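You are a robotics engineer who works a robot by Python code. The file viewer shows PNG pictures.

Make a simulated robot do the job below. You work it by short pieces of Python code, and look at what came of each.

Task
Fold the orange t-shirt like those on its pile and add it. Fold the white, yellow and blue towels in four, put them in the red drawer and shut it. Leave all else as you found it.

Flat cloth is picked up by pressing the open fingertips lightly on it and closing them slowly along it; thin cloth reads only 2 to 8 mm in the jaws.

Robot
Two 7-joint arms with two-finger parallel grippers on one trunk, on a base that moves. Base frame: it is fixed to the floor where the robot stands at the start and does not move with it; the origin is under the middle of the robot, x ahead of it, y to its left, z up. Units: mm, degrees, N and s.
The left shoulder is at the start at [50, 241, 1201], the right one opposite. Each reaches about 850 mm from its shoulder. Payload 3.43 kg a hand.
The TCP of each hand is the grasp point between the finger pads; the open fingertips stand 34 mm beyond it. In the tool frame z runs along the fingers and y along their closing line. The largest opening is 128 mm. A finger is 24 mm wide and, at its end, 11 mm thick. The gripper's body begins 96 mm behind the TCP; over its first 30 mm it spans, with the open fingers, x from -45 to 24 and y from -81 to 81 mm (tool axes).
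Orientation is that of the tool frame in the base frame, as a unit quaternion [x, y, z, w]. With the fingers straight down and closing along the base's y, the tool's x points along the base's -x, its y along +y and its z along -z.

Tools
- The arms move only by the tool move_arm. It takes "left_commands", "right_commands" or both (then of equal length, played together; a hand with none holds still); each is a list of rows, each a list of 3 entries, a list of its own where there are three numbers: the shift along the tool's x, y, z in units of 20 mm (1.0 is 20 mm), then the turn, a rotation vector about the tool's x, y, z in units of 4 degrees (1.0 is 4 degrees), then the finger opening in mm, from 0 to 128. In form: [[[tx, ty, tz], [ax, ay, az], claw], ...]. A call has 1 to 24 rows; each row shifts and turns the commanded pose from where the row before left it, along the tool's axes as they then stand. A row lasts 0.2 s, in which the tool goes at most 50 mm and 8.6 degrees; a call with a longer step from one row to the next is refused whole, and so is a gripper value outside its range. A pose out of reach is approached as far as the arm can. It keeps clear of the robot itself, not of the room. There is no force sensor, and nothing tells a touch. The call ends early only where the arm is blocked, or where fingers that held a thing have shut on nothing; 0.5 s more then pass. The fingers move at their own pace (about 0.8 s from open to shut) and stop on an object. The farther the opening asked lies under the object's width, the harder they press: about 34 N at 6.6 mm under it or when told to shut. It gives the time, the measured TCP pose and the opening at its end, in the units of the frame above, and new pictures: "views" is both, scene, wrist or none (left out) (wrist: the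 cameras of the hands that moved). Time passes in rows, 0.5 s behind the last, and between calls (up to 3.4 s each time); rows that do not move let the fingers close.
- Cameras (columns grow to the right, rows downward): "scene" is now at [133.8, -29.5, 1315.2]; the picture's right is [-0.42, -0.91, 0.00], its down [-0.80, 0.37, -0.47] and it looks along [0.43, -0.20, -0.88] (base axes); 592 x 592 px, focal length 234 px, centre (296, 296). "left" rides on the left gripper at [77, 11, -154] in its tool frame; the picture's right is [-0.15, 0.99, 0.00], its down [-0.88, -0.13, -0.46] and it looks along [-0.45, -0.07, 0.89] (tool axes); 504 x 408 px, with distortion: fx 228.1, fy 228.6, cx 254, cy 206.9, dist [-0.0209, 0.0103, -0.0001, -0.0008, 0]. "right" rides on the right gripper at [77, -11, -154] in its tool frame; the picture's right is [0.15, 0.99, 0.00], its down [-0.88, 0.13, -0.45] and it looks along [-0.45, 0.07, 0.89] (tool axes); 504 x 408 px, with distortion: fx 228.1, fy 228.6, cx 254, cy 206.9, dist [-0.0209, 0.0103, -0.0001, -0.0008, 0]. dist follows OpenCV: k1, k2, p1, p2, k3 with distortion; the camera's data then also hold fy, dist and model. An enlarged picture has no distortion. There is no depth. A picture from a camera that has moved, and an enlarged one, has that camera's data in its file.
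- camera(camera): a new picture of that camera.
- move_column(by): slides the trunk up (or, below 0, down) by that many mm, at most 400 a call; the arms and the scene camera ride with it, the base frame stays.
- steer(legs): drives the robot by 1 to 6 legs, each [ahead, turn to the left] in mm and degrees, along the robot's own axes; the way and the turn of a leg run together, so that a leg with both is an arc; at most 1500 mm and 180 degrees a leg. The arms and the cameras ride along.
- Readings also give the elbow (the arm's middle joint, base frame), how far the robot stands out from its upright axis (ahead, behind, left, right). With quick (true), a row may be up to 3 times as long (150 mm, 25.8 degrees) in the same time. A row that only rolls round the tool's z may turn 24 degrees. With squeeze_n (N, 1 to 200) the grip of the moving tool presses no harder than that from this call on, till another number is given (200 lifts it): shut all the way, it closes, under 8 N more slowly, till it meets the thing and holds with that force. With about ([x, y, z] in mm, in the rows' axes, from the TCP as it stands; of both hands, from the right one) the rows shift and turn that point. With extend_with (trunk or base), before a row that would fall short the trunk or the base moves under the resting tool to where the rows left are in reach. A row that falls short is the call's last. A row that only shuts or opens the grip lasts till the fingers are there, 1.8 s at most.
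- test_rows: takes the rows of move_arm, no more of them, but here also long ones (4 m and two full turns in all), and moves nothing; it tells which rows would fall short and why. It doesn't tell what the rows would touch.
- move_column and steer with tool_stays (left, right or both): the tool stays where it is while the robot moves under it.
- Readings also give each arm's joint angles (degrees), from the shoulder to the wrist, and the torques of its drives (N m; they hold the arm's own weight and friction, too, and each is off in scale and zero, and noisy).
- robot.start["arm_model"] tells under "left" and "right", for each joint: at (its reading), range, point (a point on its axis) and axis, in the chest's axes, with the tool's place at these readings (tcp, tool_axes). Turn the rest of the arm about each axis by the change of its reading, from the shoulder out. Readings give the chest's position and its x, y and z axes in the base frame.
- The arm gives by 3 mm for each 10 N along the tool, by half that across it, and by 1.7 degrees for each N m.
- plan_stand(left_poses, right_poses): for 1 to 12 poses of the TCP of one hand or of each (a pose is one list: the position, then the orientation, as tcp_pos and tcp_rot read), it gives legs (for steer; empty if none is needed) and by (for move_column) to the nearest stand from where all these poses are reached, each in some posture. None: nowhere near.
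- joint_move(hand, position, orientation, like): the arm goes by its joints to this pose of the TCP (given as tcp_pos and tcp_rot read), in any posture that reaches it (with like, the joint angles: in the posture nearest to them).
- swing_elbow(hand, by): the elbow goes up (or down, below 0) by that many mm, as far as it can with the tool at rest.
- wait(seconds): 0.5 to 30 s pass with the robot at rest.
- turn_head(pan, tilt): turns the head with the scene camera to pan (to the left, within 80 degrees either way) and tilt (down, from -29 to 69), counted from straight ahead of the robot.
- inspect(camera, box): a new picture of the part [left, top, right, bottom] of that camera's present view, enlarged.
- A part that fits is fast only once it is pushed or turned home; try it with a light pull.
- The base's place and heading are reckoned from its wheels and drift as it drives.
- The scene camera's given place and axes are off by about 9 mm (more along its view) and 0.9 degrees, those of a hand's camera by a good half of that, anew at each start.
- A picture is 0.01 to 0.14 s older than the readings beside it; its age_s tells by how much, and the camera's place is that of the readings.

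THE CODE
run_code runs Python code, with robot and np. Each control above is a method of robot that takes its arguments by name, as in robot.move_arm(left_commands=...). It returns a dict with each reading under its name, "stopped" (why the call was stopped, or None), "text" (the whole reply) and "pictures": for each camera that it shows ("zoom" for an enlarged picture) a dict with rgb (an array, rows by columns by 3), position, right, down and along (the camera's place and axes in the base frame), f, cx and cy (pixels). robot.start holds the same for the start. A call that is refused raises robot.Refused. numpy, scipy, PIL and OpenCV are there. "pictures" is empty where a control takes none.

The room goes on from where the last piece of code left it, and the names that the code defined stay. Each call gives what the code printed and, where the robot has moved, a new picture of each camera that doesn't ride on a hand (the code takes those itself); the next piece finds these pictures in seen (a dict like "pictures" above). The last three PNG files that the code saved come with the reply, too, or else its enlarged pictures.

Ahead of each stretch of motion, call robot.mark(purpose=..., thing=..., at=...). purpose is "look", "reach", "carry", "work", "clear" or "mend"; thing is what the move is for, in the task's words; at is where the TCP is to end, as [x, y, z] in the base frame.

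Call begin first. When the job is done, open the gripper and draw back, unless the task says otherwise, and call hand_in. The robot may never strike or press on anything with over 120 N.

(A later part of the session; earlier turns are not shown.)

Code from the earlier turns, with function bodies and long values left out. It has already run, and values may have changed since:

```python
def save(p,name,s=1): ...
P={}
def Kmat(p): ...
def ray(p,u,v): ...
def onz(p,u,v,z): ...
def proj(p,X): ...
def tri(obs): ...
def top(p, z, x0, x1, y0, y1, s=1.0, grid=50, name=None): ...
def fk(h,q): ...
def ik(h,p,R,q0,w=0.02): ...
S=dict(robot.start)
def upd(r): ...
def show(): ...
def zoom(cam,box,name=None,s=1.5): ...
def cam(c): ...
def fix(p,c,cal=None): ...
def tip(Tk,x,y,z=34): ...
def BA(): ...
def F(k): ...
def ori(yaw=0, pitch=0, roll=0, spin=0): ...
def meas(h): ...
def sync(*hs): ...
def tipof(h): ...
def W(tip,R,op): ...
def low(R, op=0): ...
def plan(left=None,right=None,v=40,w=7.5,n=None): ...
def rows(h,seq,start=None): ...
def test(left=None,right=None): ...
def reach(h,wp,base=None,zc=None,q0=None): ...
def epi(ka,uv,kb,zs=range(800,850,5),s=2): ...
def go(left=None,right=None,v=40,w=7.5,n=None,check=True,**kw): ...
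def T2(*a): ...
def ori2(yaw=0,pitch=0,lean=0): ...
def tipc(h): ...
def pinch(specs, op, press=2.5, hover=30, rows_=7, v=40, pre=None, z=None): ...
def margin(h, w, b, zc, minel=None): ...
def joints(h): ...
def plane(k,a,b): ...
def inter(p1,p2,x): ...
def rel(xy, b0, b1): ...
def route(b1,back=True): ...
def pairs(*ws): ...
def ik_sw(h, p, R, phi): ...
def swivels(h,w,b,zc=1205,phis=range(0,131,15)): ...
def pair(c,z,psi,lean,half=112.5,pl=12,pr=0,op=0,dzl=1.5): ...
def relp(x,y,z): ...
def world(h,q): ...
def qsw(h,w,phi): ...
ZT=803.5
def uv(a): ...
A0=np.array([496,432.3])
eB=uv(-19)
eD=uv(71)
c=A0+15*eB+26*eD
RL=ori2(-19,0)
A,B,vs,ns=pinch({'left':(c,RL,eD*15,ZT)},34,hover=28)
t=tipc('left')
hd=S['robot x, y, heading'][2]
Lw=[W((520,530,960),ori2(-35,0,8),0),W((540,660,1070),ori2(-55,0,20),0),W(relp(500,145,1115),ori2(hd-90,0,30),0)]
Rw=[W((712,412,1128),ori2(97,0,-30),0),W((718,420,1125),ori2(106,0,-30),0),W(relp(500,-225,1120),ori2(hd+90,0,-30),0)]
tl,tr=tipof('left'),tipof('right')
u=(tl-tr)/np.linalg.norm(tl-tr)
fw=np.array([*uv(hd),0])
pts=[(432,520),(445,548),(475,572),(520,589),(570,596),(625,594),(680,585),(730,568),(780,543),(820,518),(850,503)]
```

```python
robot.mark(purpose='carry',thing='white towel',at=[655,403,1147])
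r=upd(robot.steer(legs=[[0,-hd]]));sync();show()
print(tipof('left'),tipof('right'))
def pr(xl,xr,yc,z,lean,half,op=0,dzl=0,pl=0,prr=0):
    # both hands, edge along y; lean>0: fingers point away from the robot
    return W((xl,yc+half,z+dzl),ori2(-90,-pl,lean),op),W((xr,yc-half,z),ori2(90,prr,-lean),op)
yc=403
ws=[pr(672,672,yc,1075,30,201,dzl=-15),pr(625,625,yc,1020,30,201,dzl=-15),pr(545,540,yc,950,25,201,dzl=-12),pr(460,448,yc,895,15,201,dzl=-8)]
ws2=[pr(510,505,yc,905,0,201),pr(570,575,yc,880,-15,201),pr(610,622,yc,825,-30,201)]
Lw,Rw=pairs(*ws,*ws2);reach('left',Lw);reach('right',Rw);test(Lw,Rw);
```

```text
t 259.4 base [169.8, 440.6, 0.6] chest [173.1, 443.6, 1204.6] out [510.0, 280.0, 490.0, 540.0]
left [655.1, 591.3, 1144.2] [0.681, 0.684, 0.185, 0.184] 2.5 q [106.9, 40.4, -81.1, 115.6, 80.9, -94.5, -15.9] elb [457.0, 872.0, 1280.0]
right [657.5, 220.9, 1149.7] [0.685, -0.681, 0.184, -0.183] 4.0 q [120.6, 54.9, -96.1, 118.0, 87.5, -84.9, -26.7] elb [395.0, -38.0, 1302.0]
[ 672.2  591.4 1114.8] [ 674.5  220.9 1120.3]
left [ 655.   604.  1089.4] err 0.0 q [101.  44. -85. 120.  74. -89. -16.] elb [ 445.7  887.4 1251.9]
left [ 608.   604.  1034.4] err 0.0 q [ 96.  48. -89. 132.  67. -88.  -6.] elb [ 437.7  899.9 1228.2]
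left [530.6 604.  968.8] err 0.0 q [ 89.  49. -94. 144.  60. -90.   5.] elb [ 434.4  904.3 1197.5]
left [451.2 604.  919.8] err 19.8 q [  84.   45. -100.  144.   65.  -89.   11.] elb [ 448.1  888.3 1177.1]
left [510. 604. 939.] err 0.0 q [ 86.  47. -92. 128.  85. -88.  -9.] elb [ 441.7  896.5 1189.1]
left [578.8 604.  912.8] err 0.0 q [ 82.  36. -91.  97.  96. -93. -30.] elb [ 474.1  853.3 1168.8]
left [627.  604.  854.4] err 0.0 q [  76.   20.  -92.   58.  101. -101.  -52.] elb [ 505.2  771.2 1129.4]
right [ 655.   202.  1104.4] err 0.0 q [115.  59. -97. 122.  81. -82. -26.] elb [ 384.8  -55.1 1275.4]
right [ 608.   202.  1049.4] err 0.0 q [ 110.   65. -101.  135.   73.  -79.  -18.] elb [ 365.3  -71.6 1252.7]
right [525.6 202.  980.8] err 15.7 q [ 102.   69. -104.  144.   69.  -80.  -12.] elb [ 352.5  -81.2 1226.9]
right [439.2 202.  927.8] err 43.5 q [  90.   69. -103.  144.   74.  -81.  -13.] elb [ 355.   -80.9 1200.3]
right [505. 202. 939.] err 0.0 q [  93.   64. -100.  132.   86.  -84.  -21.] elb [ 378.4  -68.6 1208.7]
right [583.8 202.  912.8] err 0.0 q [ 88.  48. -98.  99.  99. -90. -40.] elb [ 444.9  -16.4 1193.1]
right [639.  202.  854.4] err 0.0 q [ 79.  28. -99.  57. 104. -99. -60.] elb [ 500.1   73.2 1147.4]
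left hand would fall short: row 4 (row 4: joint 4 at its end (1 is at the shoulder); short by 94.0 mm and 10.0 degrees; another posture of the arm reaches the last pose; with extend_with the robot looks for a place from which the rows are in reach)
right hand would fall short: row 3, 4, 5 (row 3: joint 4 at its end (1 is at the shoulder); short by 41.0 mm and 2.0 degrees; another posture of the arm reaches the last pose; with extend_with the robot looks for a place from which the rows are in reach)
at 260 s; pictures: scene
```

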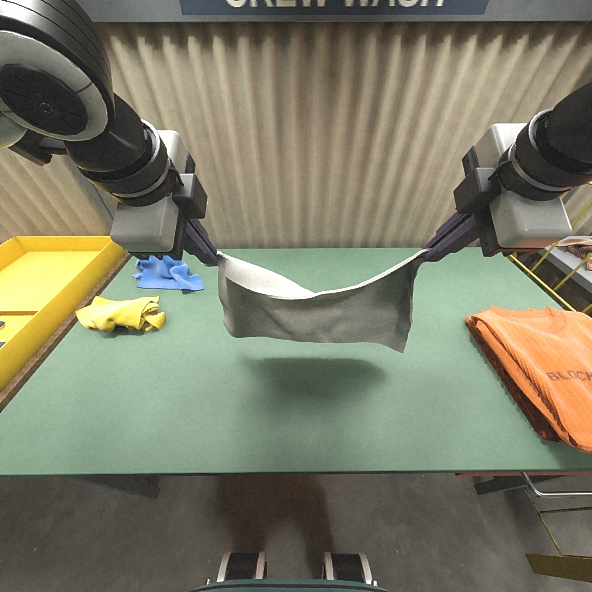

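```python
yc=406
ws=[pr(680,680,yc,1078,28,201,dzl=-15),pr(630,630,yc,1020,20,201,dzl=-15),pr(550,543,yc,950,8,201,dzl=-12),pr(470,457,yc,895,-3,201,dzl=-8)]
Lw,Rw=pairs(*ws)
robot.mark(purpose='work',thing='white towel, lay it flat',at=[457,205,929])
go(Lw,Rw,v=[16,26,30,28])
P['s26']=cam('scene');P['l26']=cam('left');P['r26']=cam('right')
save(P['s26'],'a.png',2);save(P['l26'],'b.png',2);save(P['r26'],'c.png',2)
```

```text
left tip [469.3 606.3 887.2] err [-0.7 -0.8  0.2] ang 0.2 open 2.5 elb [442.0, 902.0, 1179.0] q [84.1, 47.7, -94.6, 133.3, 84.1, -86.7, -4.6]
right tip [456.7 204.9 894.9] err [-0.4 -0.1 -0.1] ang 0.2 open 4.0 elb [368.0, -72.0, 1223.0] q [100.6, 66.0, -111.4, 139.5, 86.7, -79.9, -17.0]
at 263 s; pictures: scene, a.png, b.png, c.png
```

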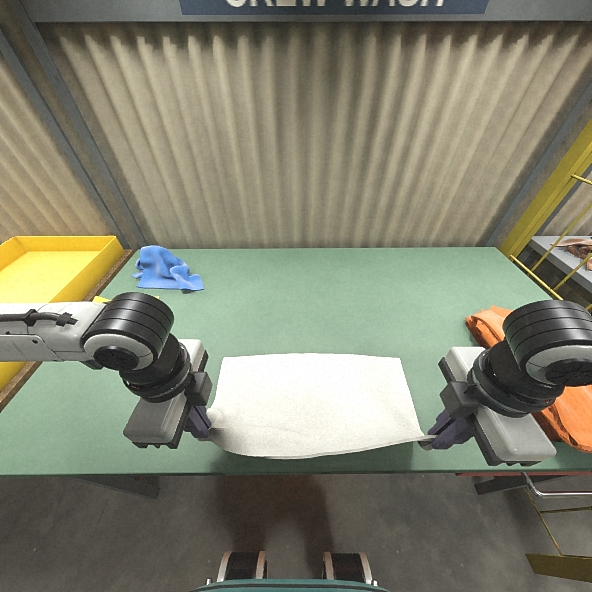

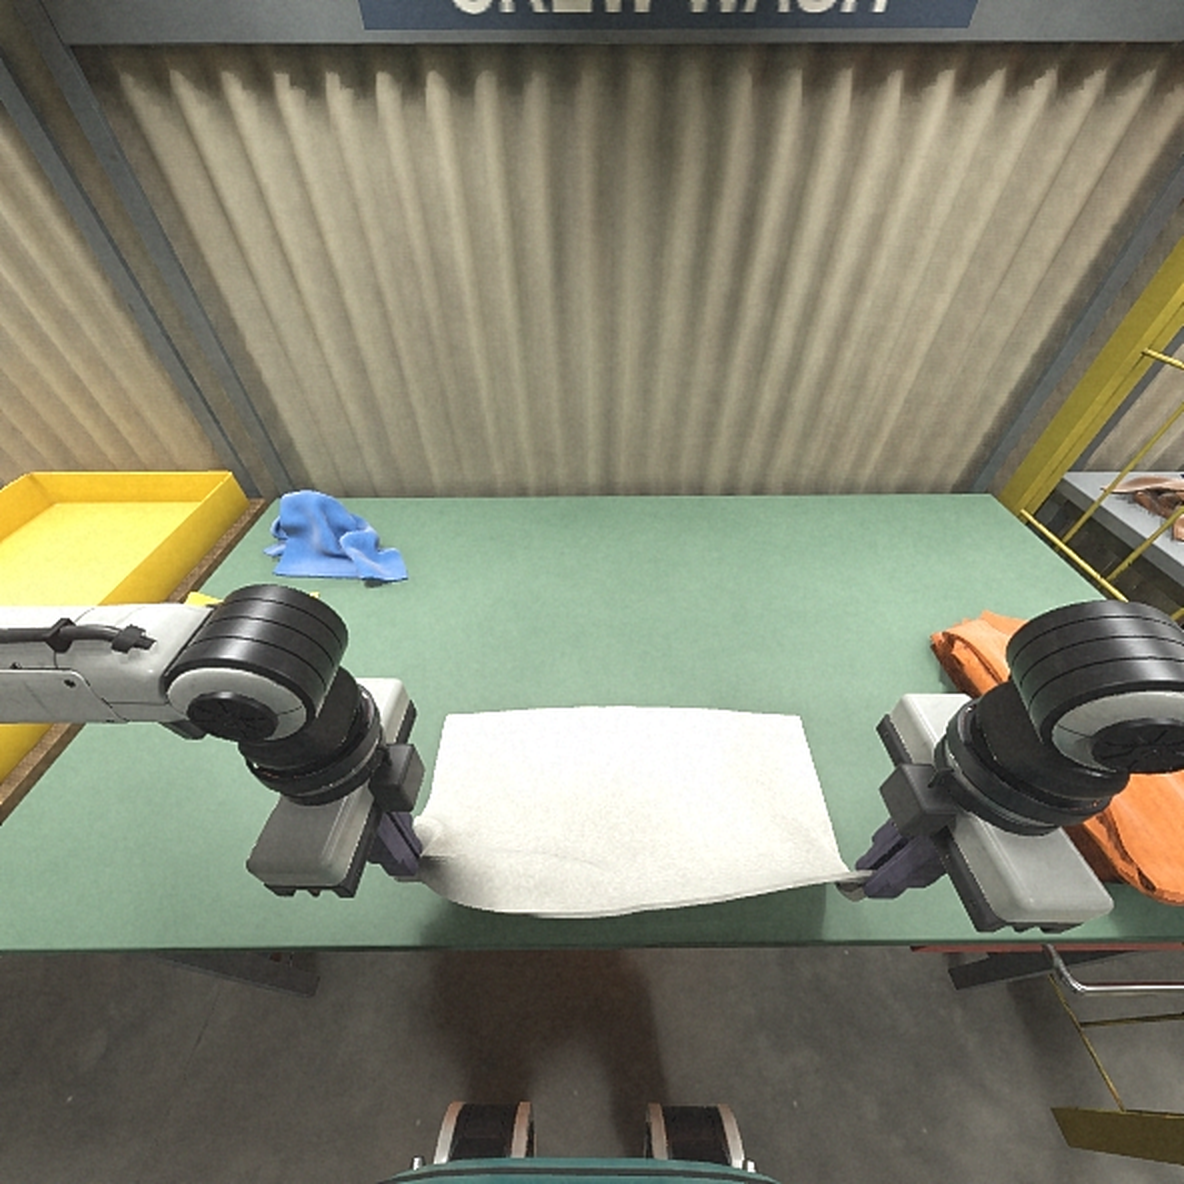

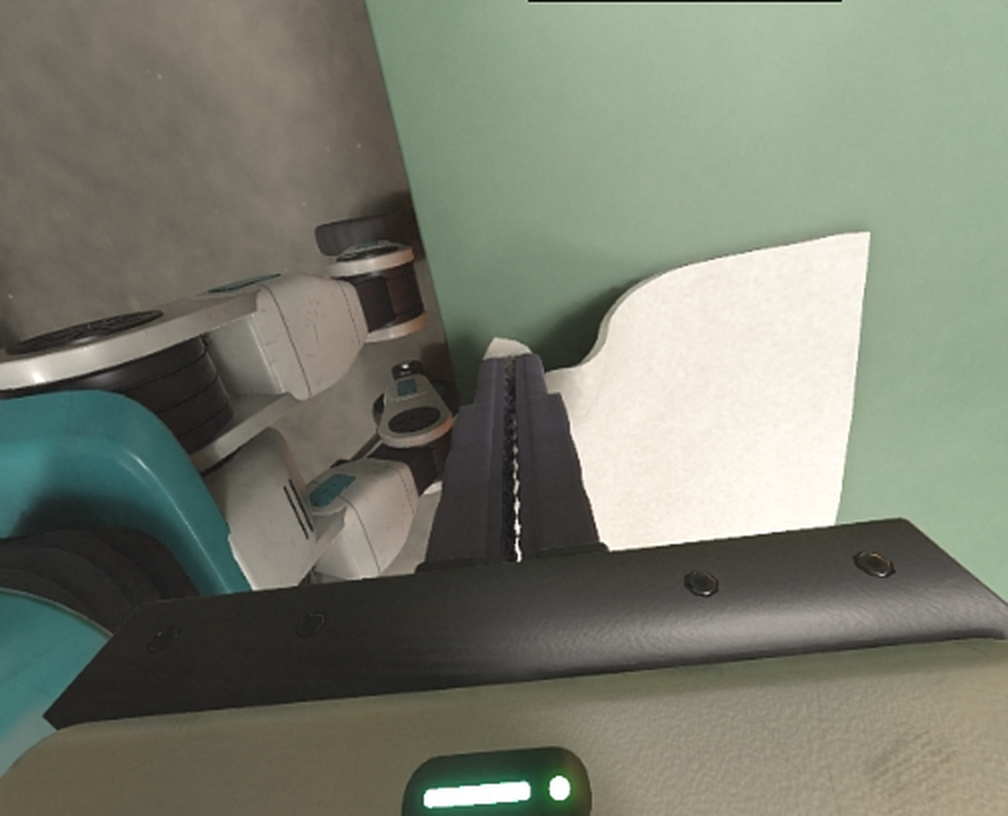

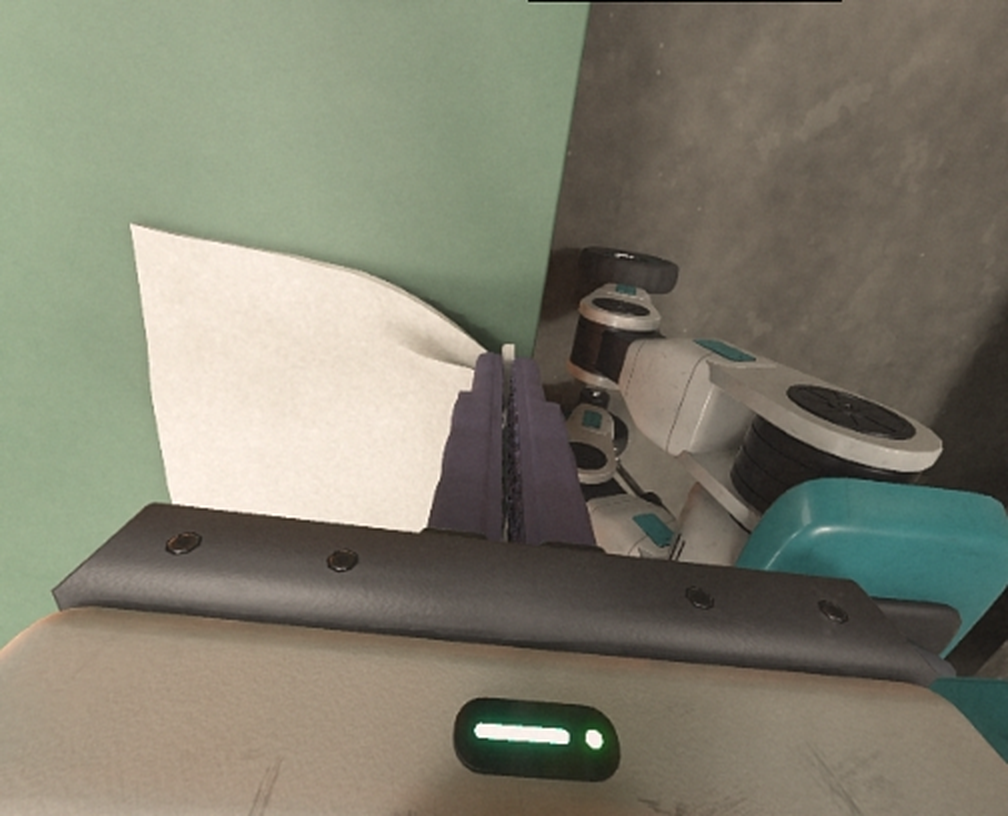

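```python
print('D',T2(('s26',446,716),('l26',870,233)),onz(F('l26'),435,116.5,803.5))
print('C',T2(('s26',800,716),('r26',131,224)),onz(F('r26'),65.5,112,803.5))
print('mid',onz(F('s26'),310,353,803.5))
P['z26']=zoom('scene',[185,300,465,500],'a.png',1.7)
zoom('left',[200,110,380,260],'b.png',2);
top(F('s26'),803.5,400,760,140,680,2,50,'c.png');
```

```text
D (array([657.1, 632.7, 811.4]), [0.4, 0.4]) [661.8 631.1 803.5]
C (array([664.8, 177.7, 804.5]), [1.0, 1.0]) [664.2 177.8 803.5]
mid [679.2 409.3 803.5]
at 264 s; pictures: a.png, b.png, c.png
```

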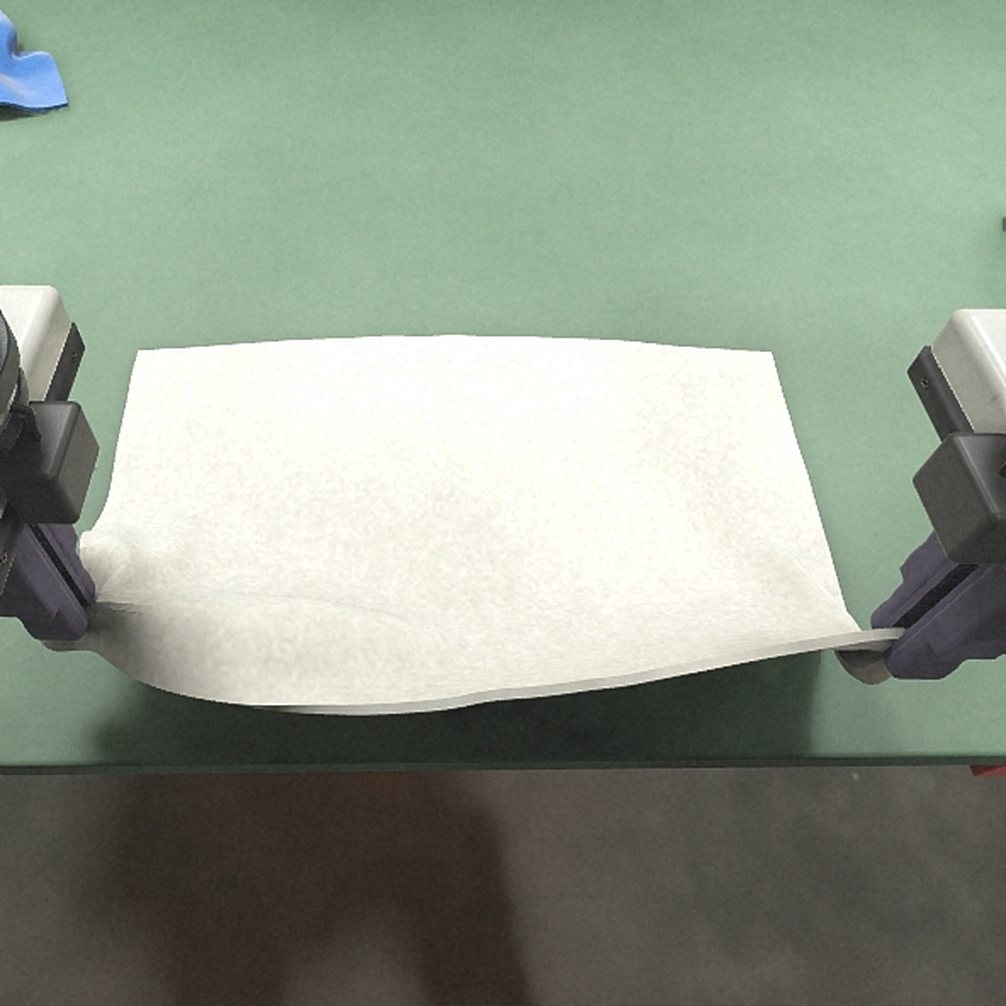

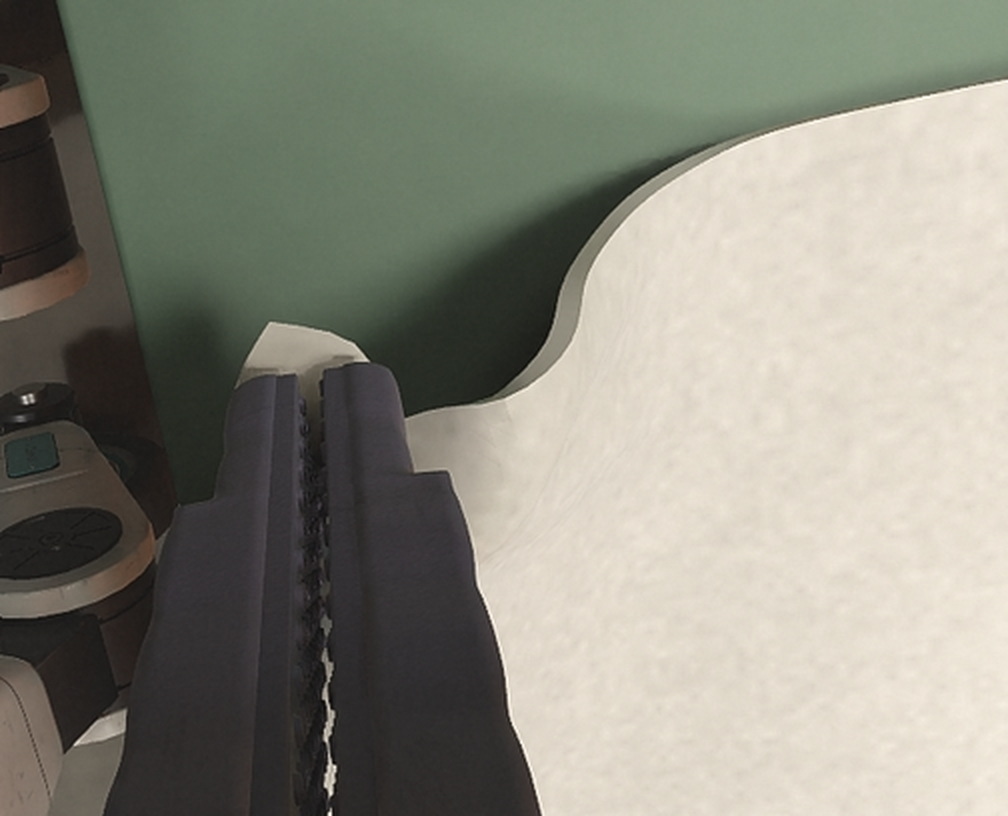

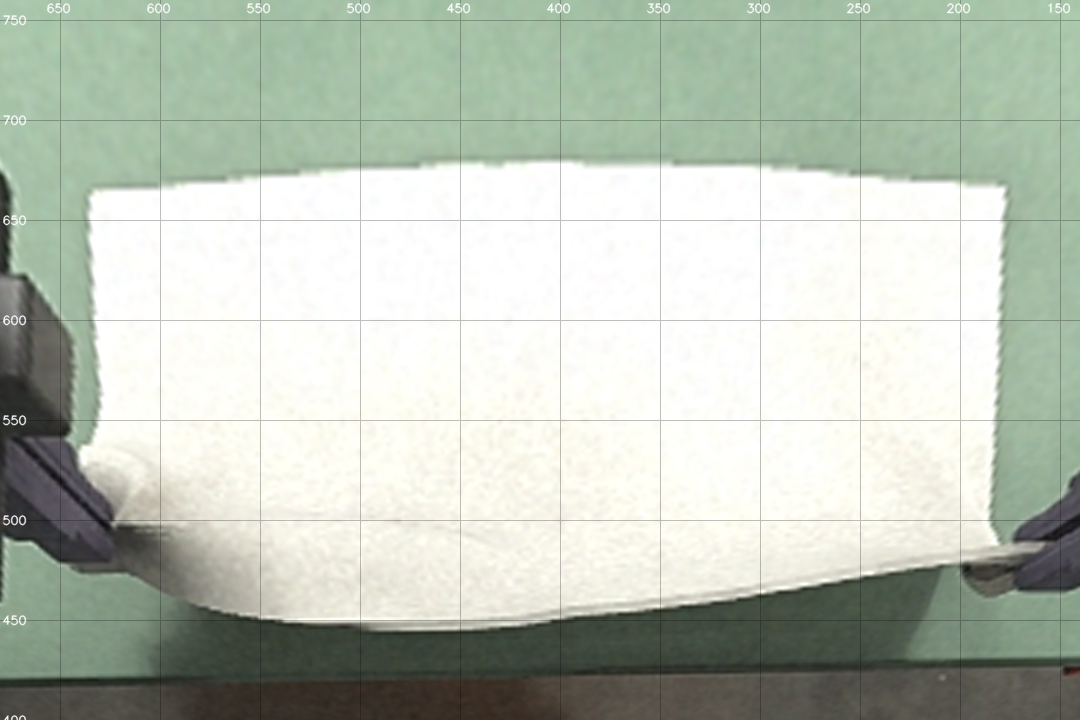

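```python
yc=403.5
ws=[pr(490,485,yc,908,-8,211,dzl=-8),pr(540,545,yc,908,-16,212,dzl=-8),pr(595,608,yc,878,-25,212,dzl=-6),pr(632,651,yc,824,-30,212,dzl=2)]
Lw,Rw=pairs(*ws)
robot.mark(purpose='work',thing='white towel, first fold',at=[668,191,853])
go(Lw,Rw,v=[16,26,26,20])
P['s27']=cam('scene');P['l27']=cam('left');P['r27']=cam('right')
P['z27']=zoom('scene',[190,300,440,460],'a.png',1.7);save(P['l27'],'b.png',2);save(P['r27'],'c.png',2)
```

```text
left tip [631.7 613.2 827.1] err [-0.3 -2.   1.1] ang 0.5 open 2.5 elb [514.0, 760.0, 1135.0] q [76.3, 17.3, -93.3, 50.2, 101.4, -101.1, -56.5]
right tip [651.  193.2 824.4] err [0.  1.5 0.4] ang 0.4 open 4.0 elb [516.0, 107.0, 1159.0] q [81.9, 21.8, -108.8, 43.6, 111.9, -97.6, -69.8]
at 267 s; pictures: scene, a.png, b.png, c.png
```

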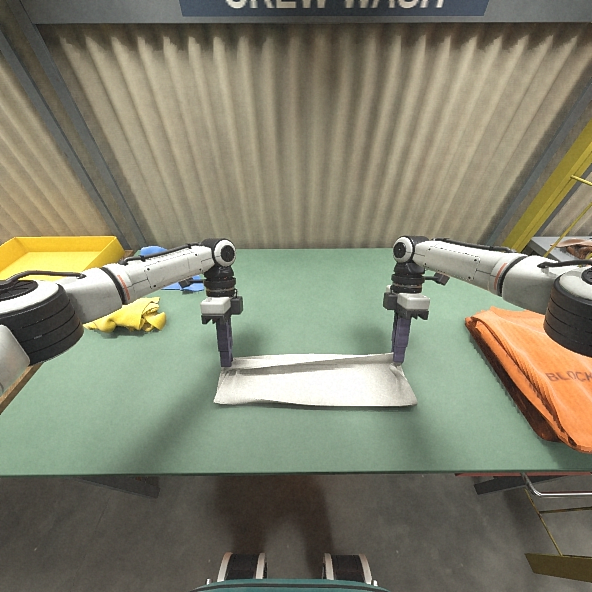

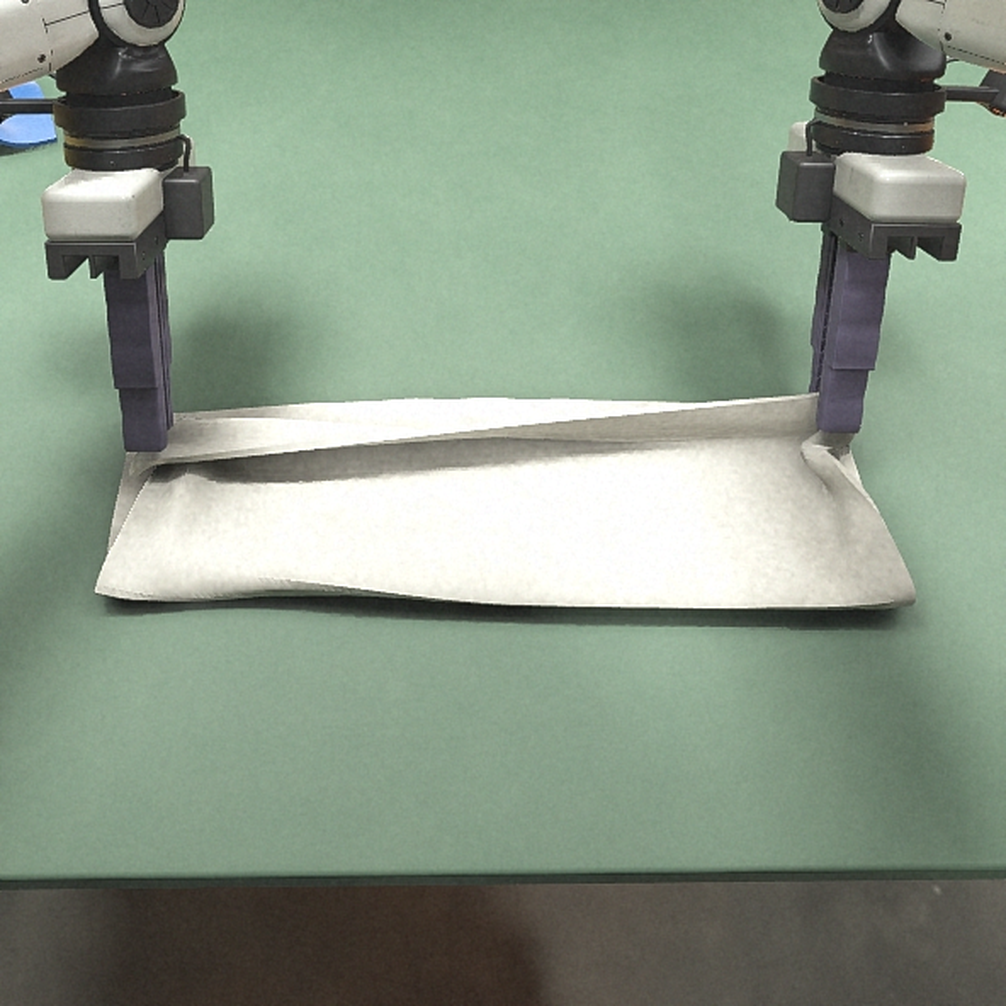

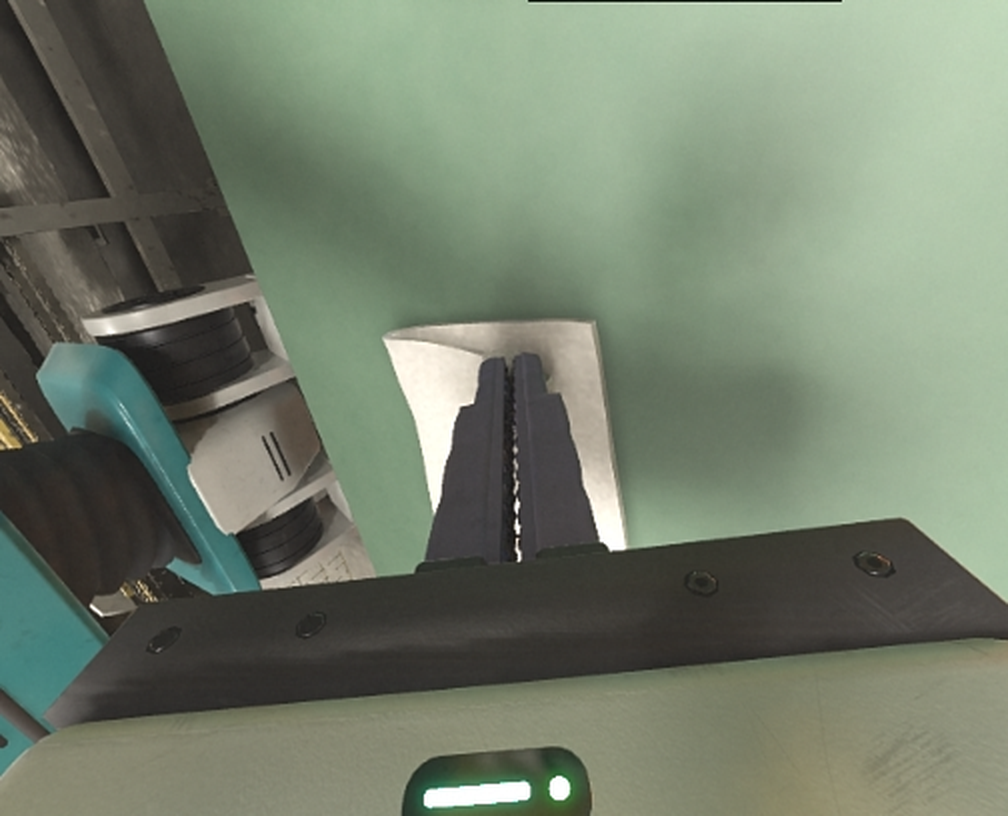

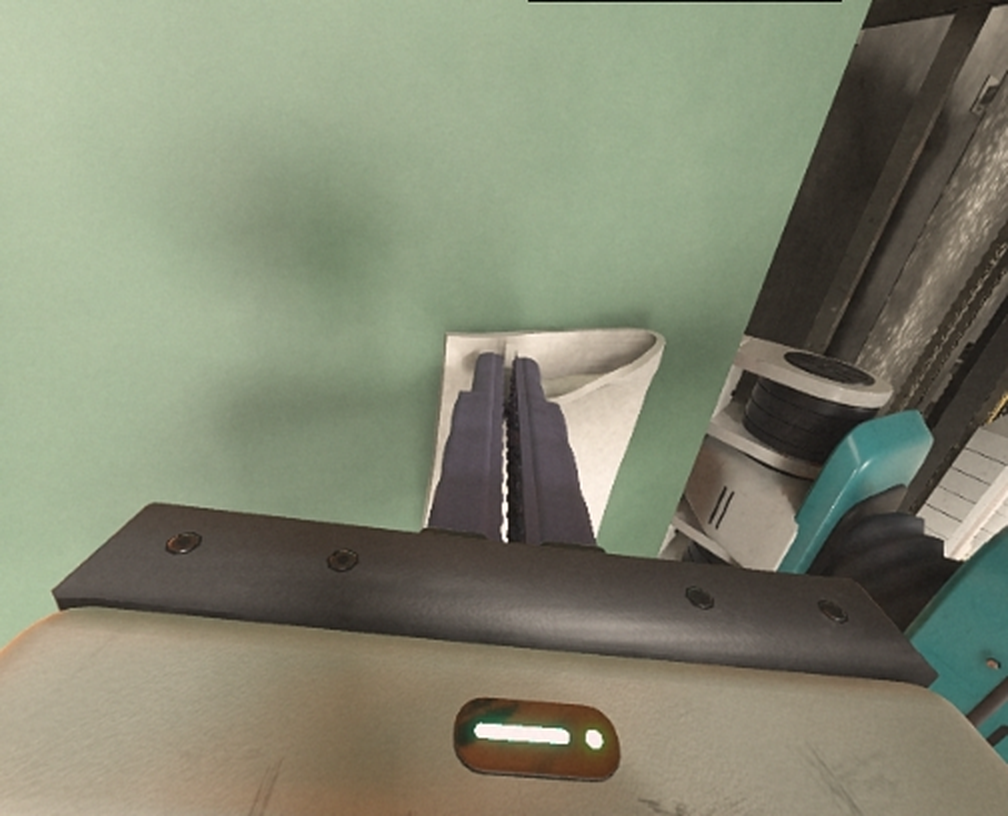

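```python
ws=[pr(633,652,yc,823,-30,209,dzl=2),pr(637,656,yc,828,-30,209,op=30,dzl=3),pr(675,690,yc,885,-15,209,op=44,dzl=0)]
Lw,Rw=pairs(*ws)
robot.mark(purpose='clear',thing='white towel',at=[699,195,918])
go(Lw,Rw,v=[10,10,22],n=[1,4,3])
P['s28']=cam('scene');P['l28']=cam('left');P['r28']=cam('right')
P['z28']=zoom('scene',[190,300,440,460],'a.png',1.7);save(P['l28'],'b.png',2);save(P['r28'],'c.png',2)
```

```text
left tip [675.3 612.2 884.6] err [ 0.4 -0.4 -0.4] ang 0.2 open 44.3 elb [510.0, 796.0, 1180.0] q [85.2, 24.3, -93.3, 66.4, 98.0, -94.8, -48.2]
right tip [689.9 194.8 885.4] err [-0.1  0.2  0.4] ang 0.1 open 43.9 elb [500.0, 59.0, 1215.0] q [93.3, 31.4, -108.7, 64.1, 108.0, -88.8, -59.6]
at 269 s; pictures: scene, a.png, b.png, c.png
```

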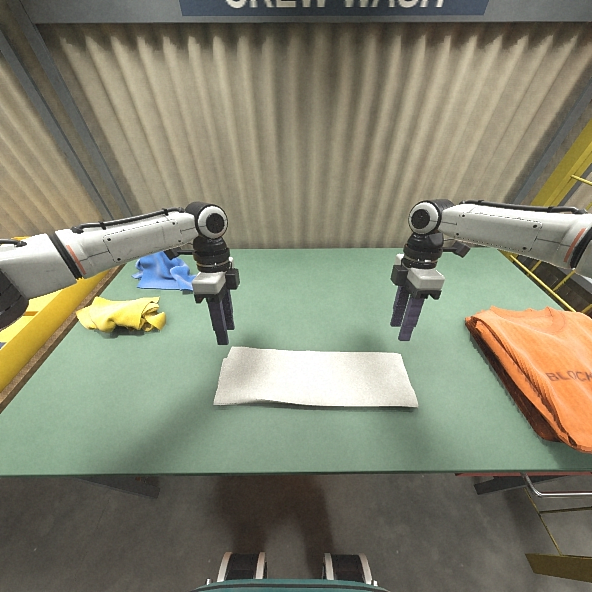

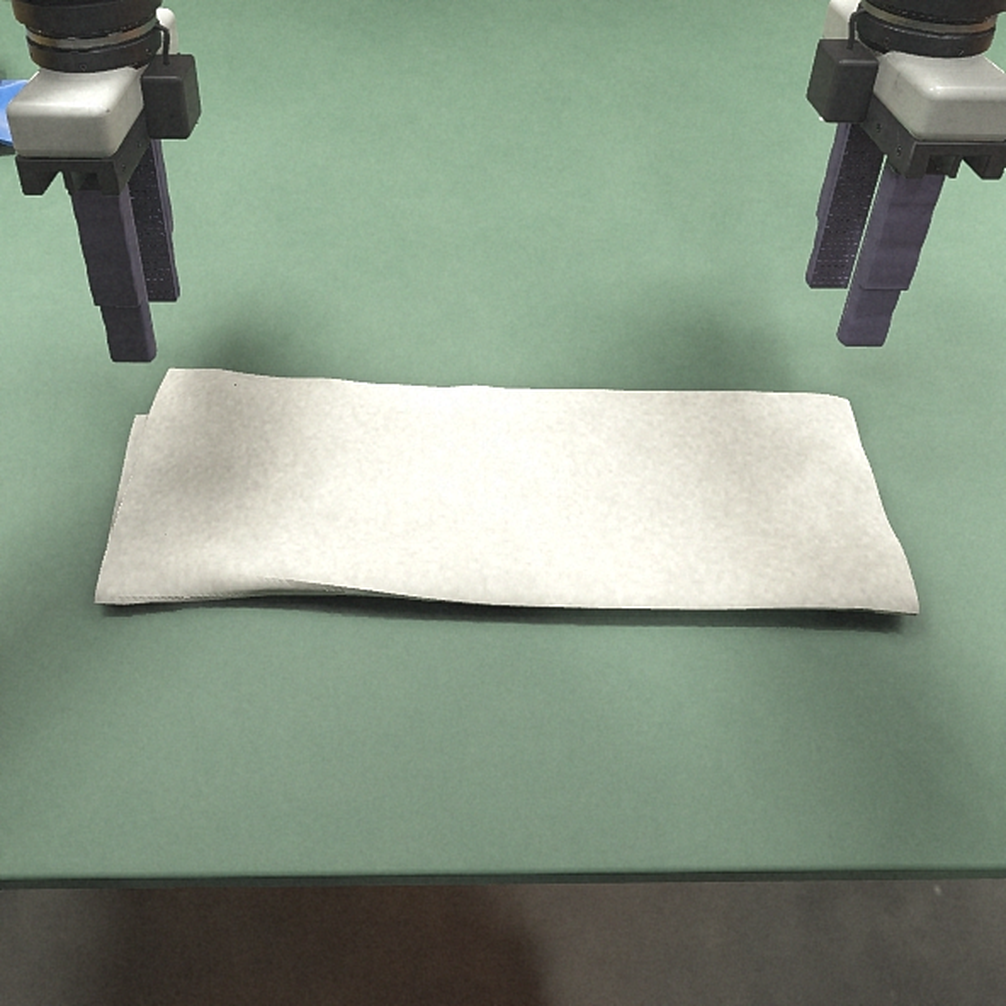

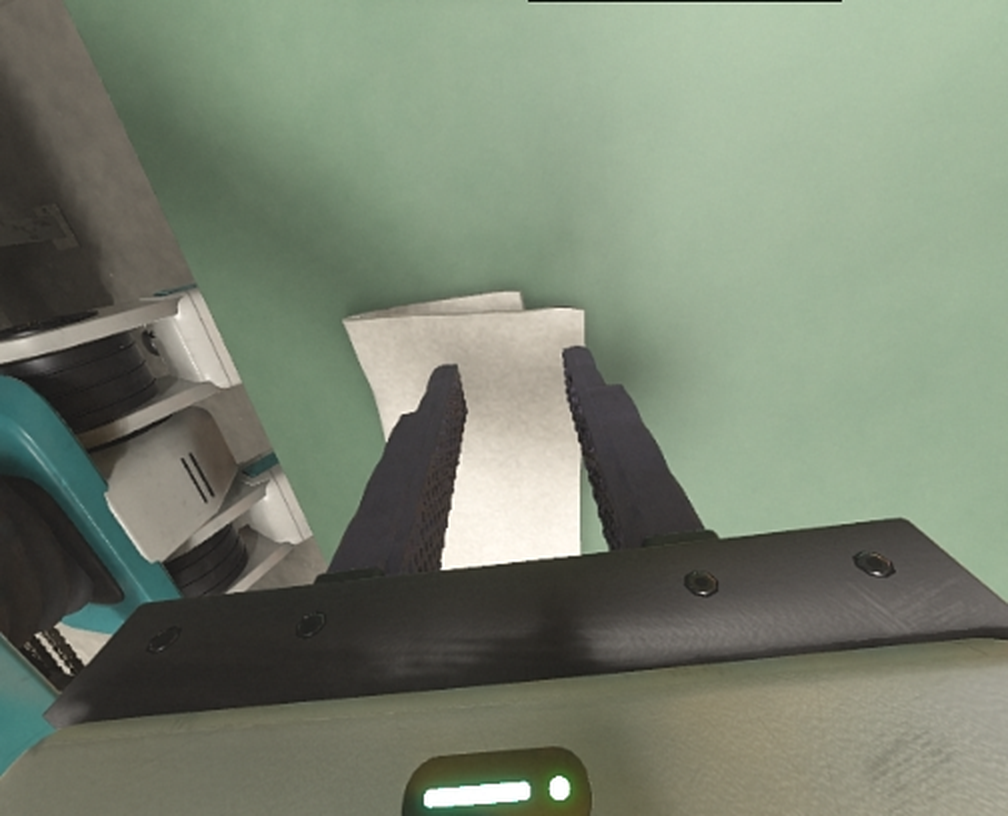

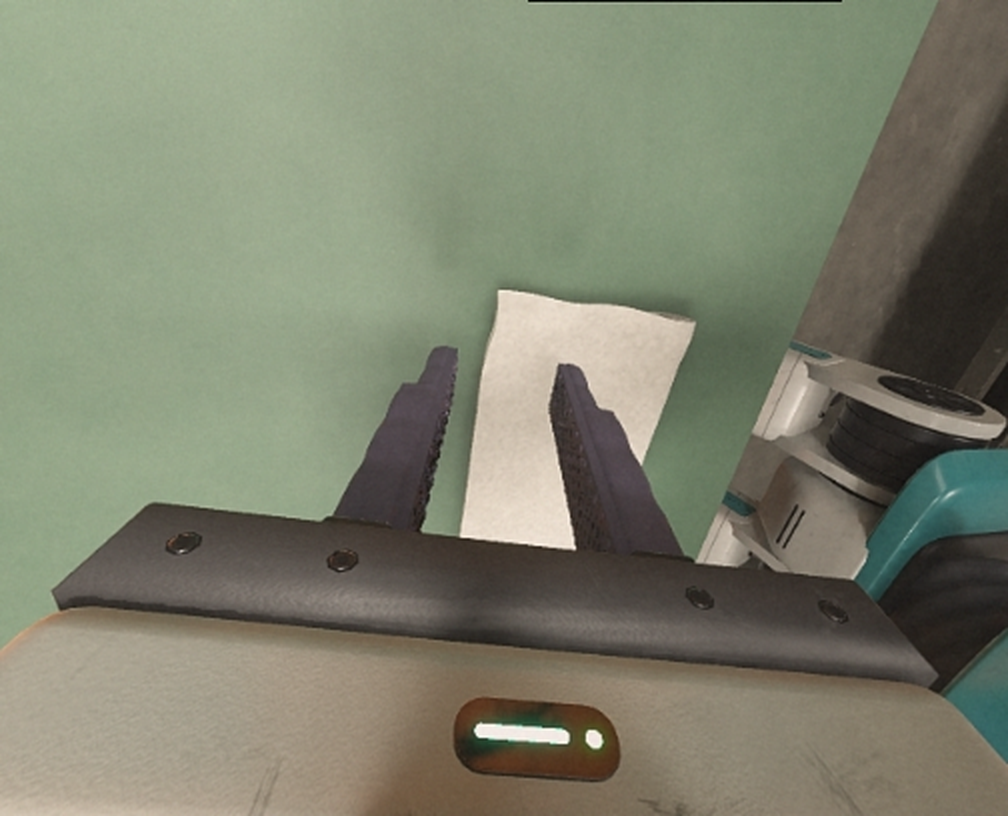

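```python
top(F('z28'),806,490,740,140,680,2,50,'a.png');
for nm,k,u,v,z in[('D',  'l28',521,292,803.5),('A','l28',585,310,804),('foldL','l28',343,321,815),('B','r28',499,290,805),('foldR','r28',696,322,815)]:
    print(nm,np.round(onz(F(k),u/2,v/2,z)))
zoom('left',[160,120,310,200],'b.png',2);zoom('right',[230,120,370,200],'c.png',2);
```

```text
D [662. 632. 804.]
A [698. 618. 804.]
foldL [546. 626. 815.]
B [675. 174. 805.]
foldR [540. 181. 815.]
at 269 s; pictures: a.png, b.png, c.png
```

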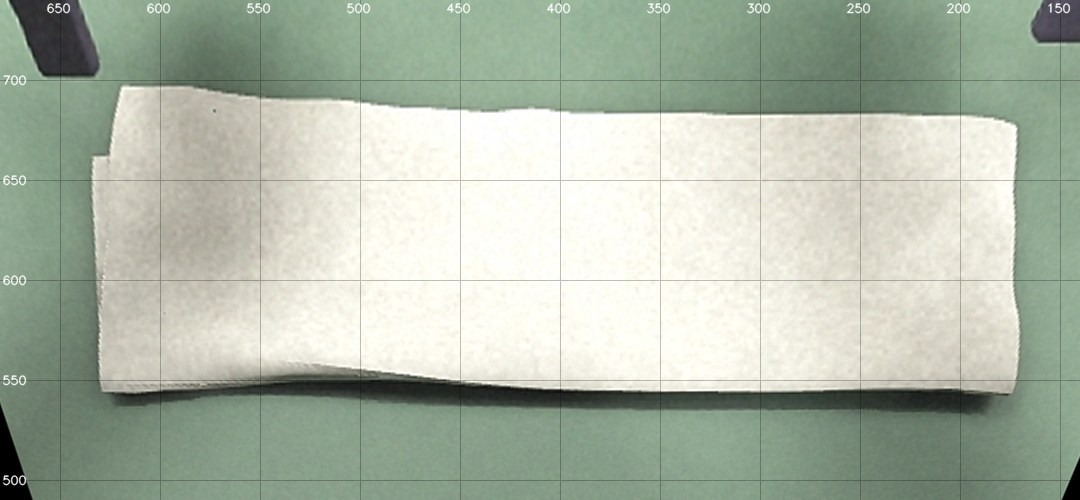

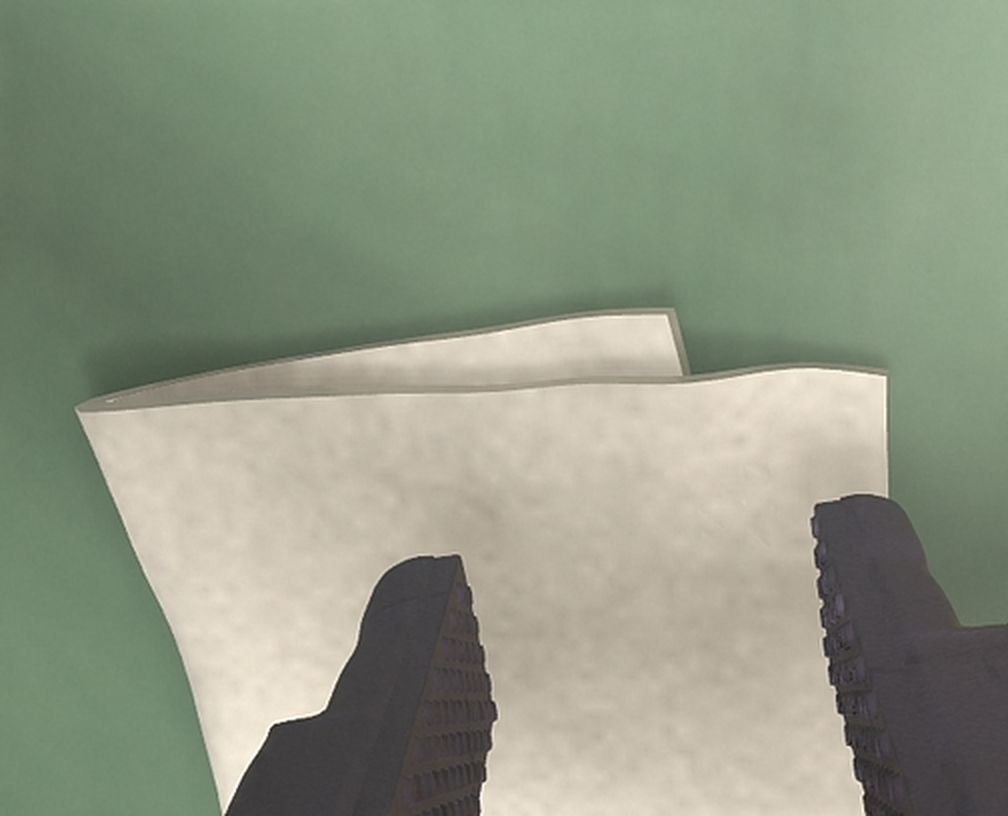

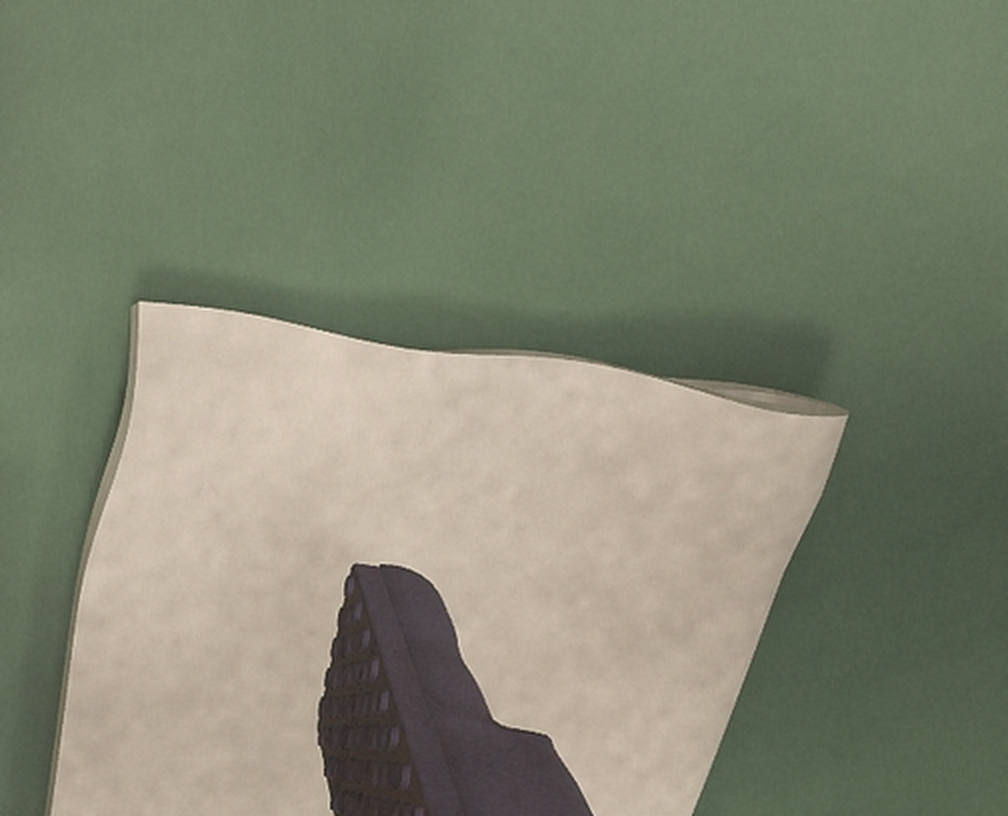

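```python
RL=ori2(-3,0)
c=np.array([682.,592.])
robot.mark(purpose='mend',thing='white towel, overshot corner',at=[*c,836])
A,B,vs,ns=pinch({'left':(c,RL,np.array([0,-15.]),ZT)},34,hover=22,pre={'left':[W((680,602,858),ori2(-35,0,-4),38)]})
go(**A,v=vs,w=8.4);go(**B,n=ns)
t=tipc('left')
go([W(t+[-14,3,30],RL,0)],v=20)
P['z29']=zoom('scene',[190,300,340,430],'a.png',1.7);P['l29']=cam('left');save(P['l29'],'b.png',2)
```

```text
left tip [682.6 590.9 804.7] err [ 0.7 -1.   3.7] ang 0.4 open 33.1 elb [498.0, 815.0, 1150.0] q [79.2, 28.1, -97.7, 80.9, 82.7, -76.0, 51.3]
left tip [682.9 578.2 805. ] err [ 0.8 -0.1  4. ] ang 0.2 open 4.0 elb [502.0, 806.0, 1148.0] q [79.1, 26.3, -97.5, 80.5, 82.1, -76.3, 52.5]
left tip [667.8 580.8 830.2] err [-0.2 -0.4 -0.8] ang 0.1 open 4.0 elb [498.0, 821.0, 1164.0] q [82.2, 29.2, -97.7, 87.0, 83.7, -78.2, 55.7]
at 276 s; pictures: scene, a.png, b.png
```

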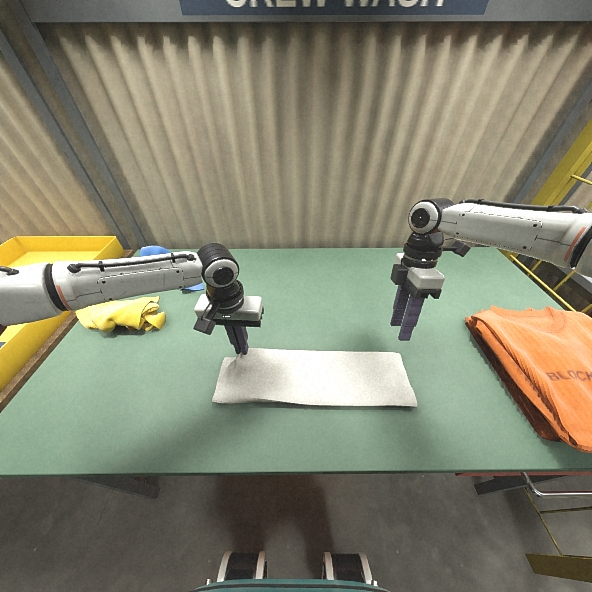

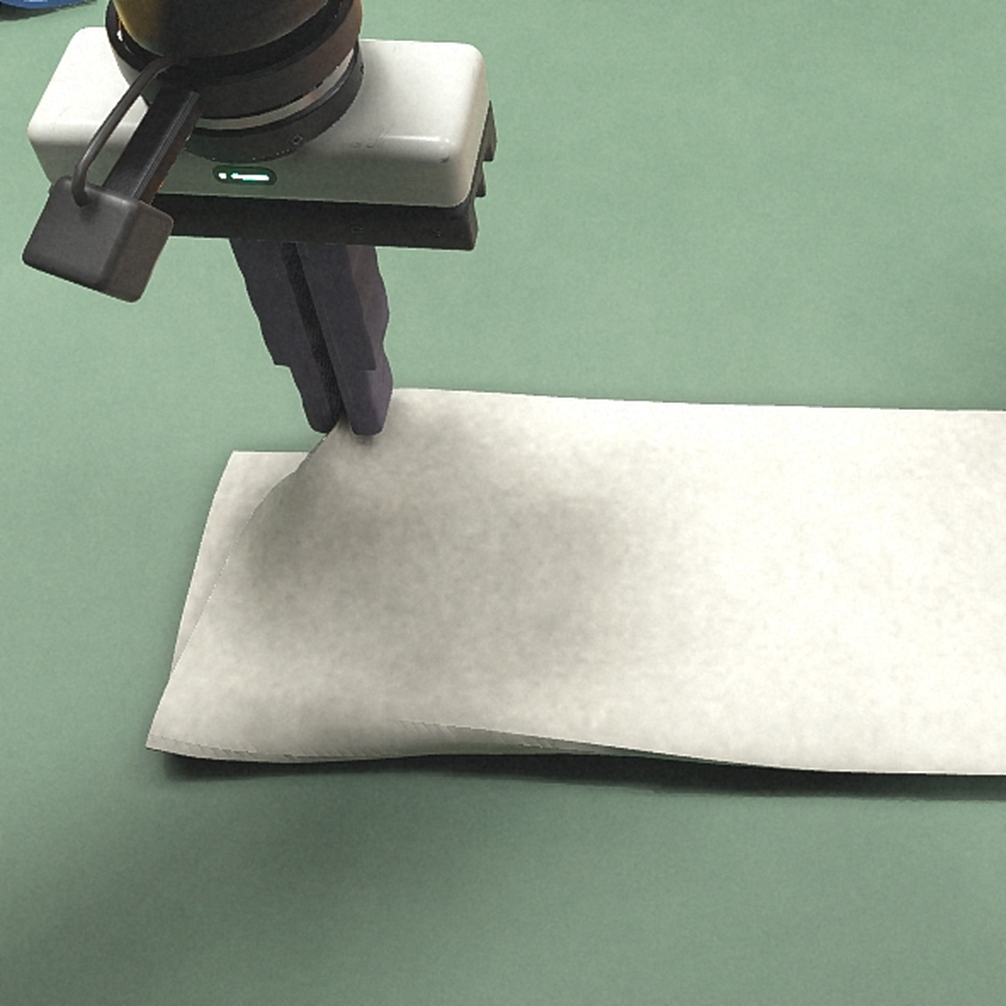

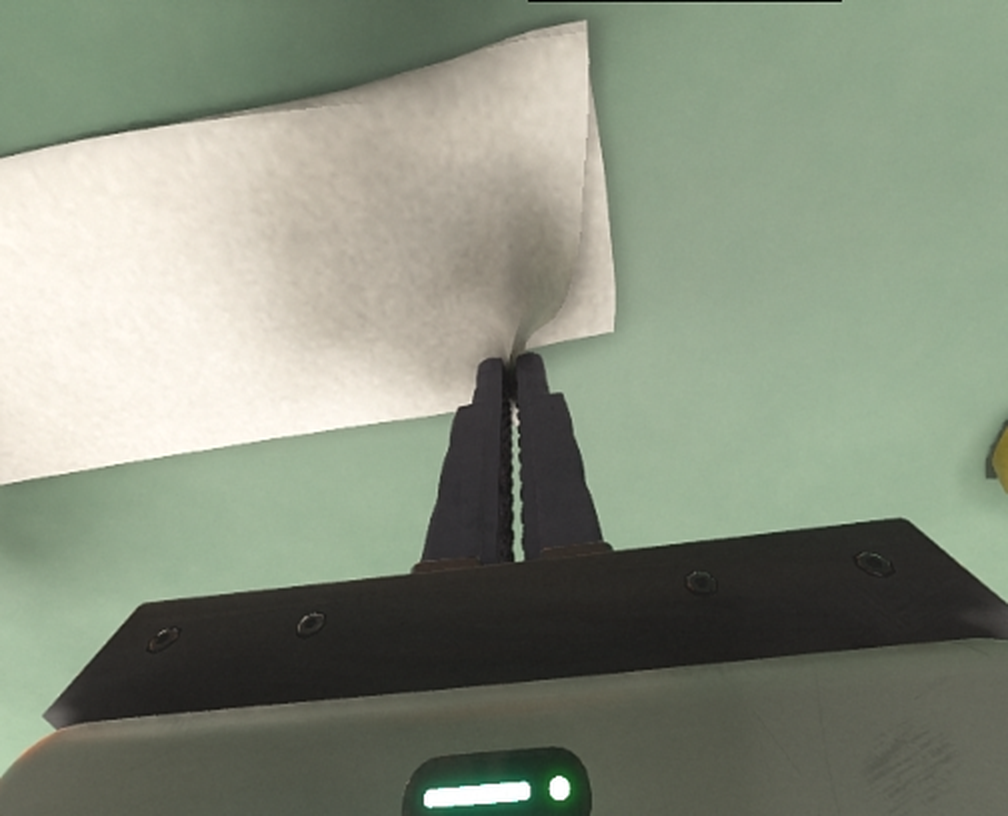

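```python
robot.mark(purpose='mend',thing='white towel, overshot corner',at=[650,587,848])
go([W((632,582,866),RL,0),W((622,583,858),RL,0),W((649,587,816),RL,0)],v=[22,14,18])
P['z30']=zoom('scene',[190,300,340,430],'a.png',1.7);P['l30']=cam('left');save(P['l30'],'b.png',2)
top(F('l30'),808,490,700,440,680,3,50,'c.png');
```

```text
left tip [648.9 586.1 815.7] err [-0.1 -0.9 -0.3] ang 0.0 open 4.0 elb [491.0, 832.0, 1158.0] q [80.7, 31.5, -98.8, 91.3, 81.6, -76.6, 58.1]
at 277 s; pictures: scene, a.png, b.png, c.png
```

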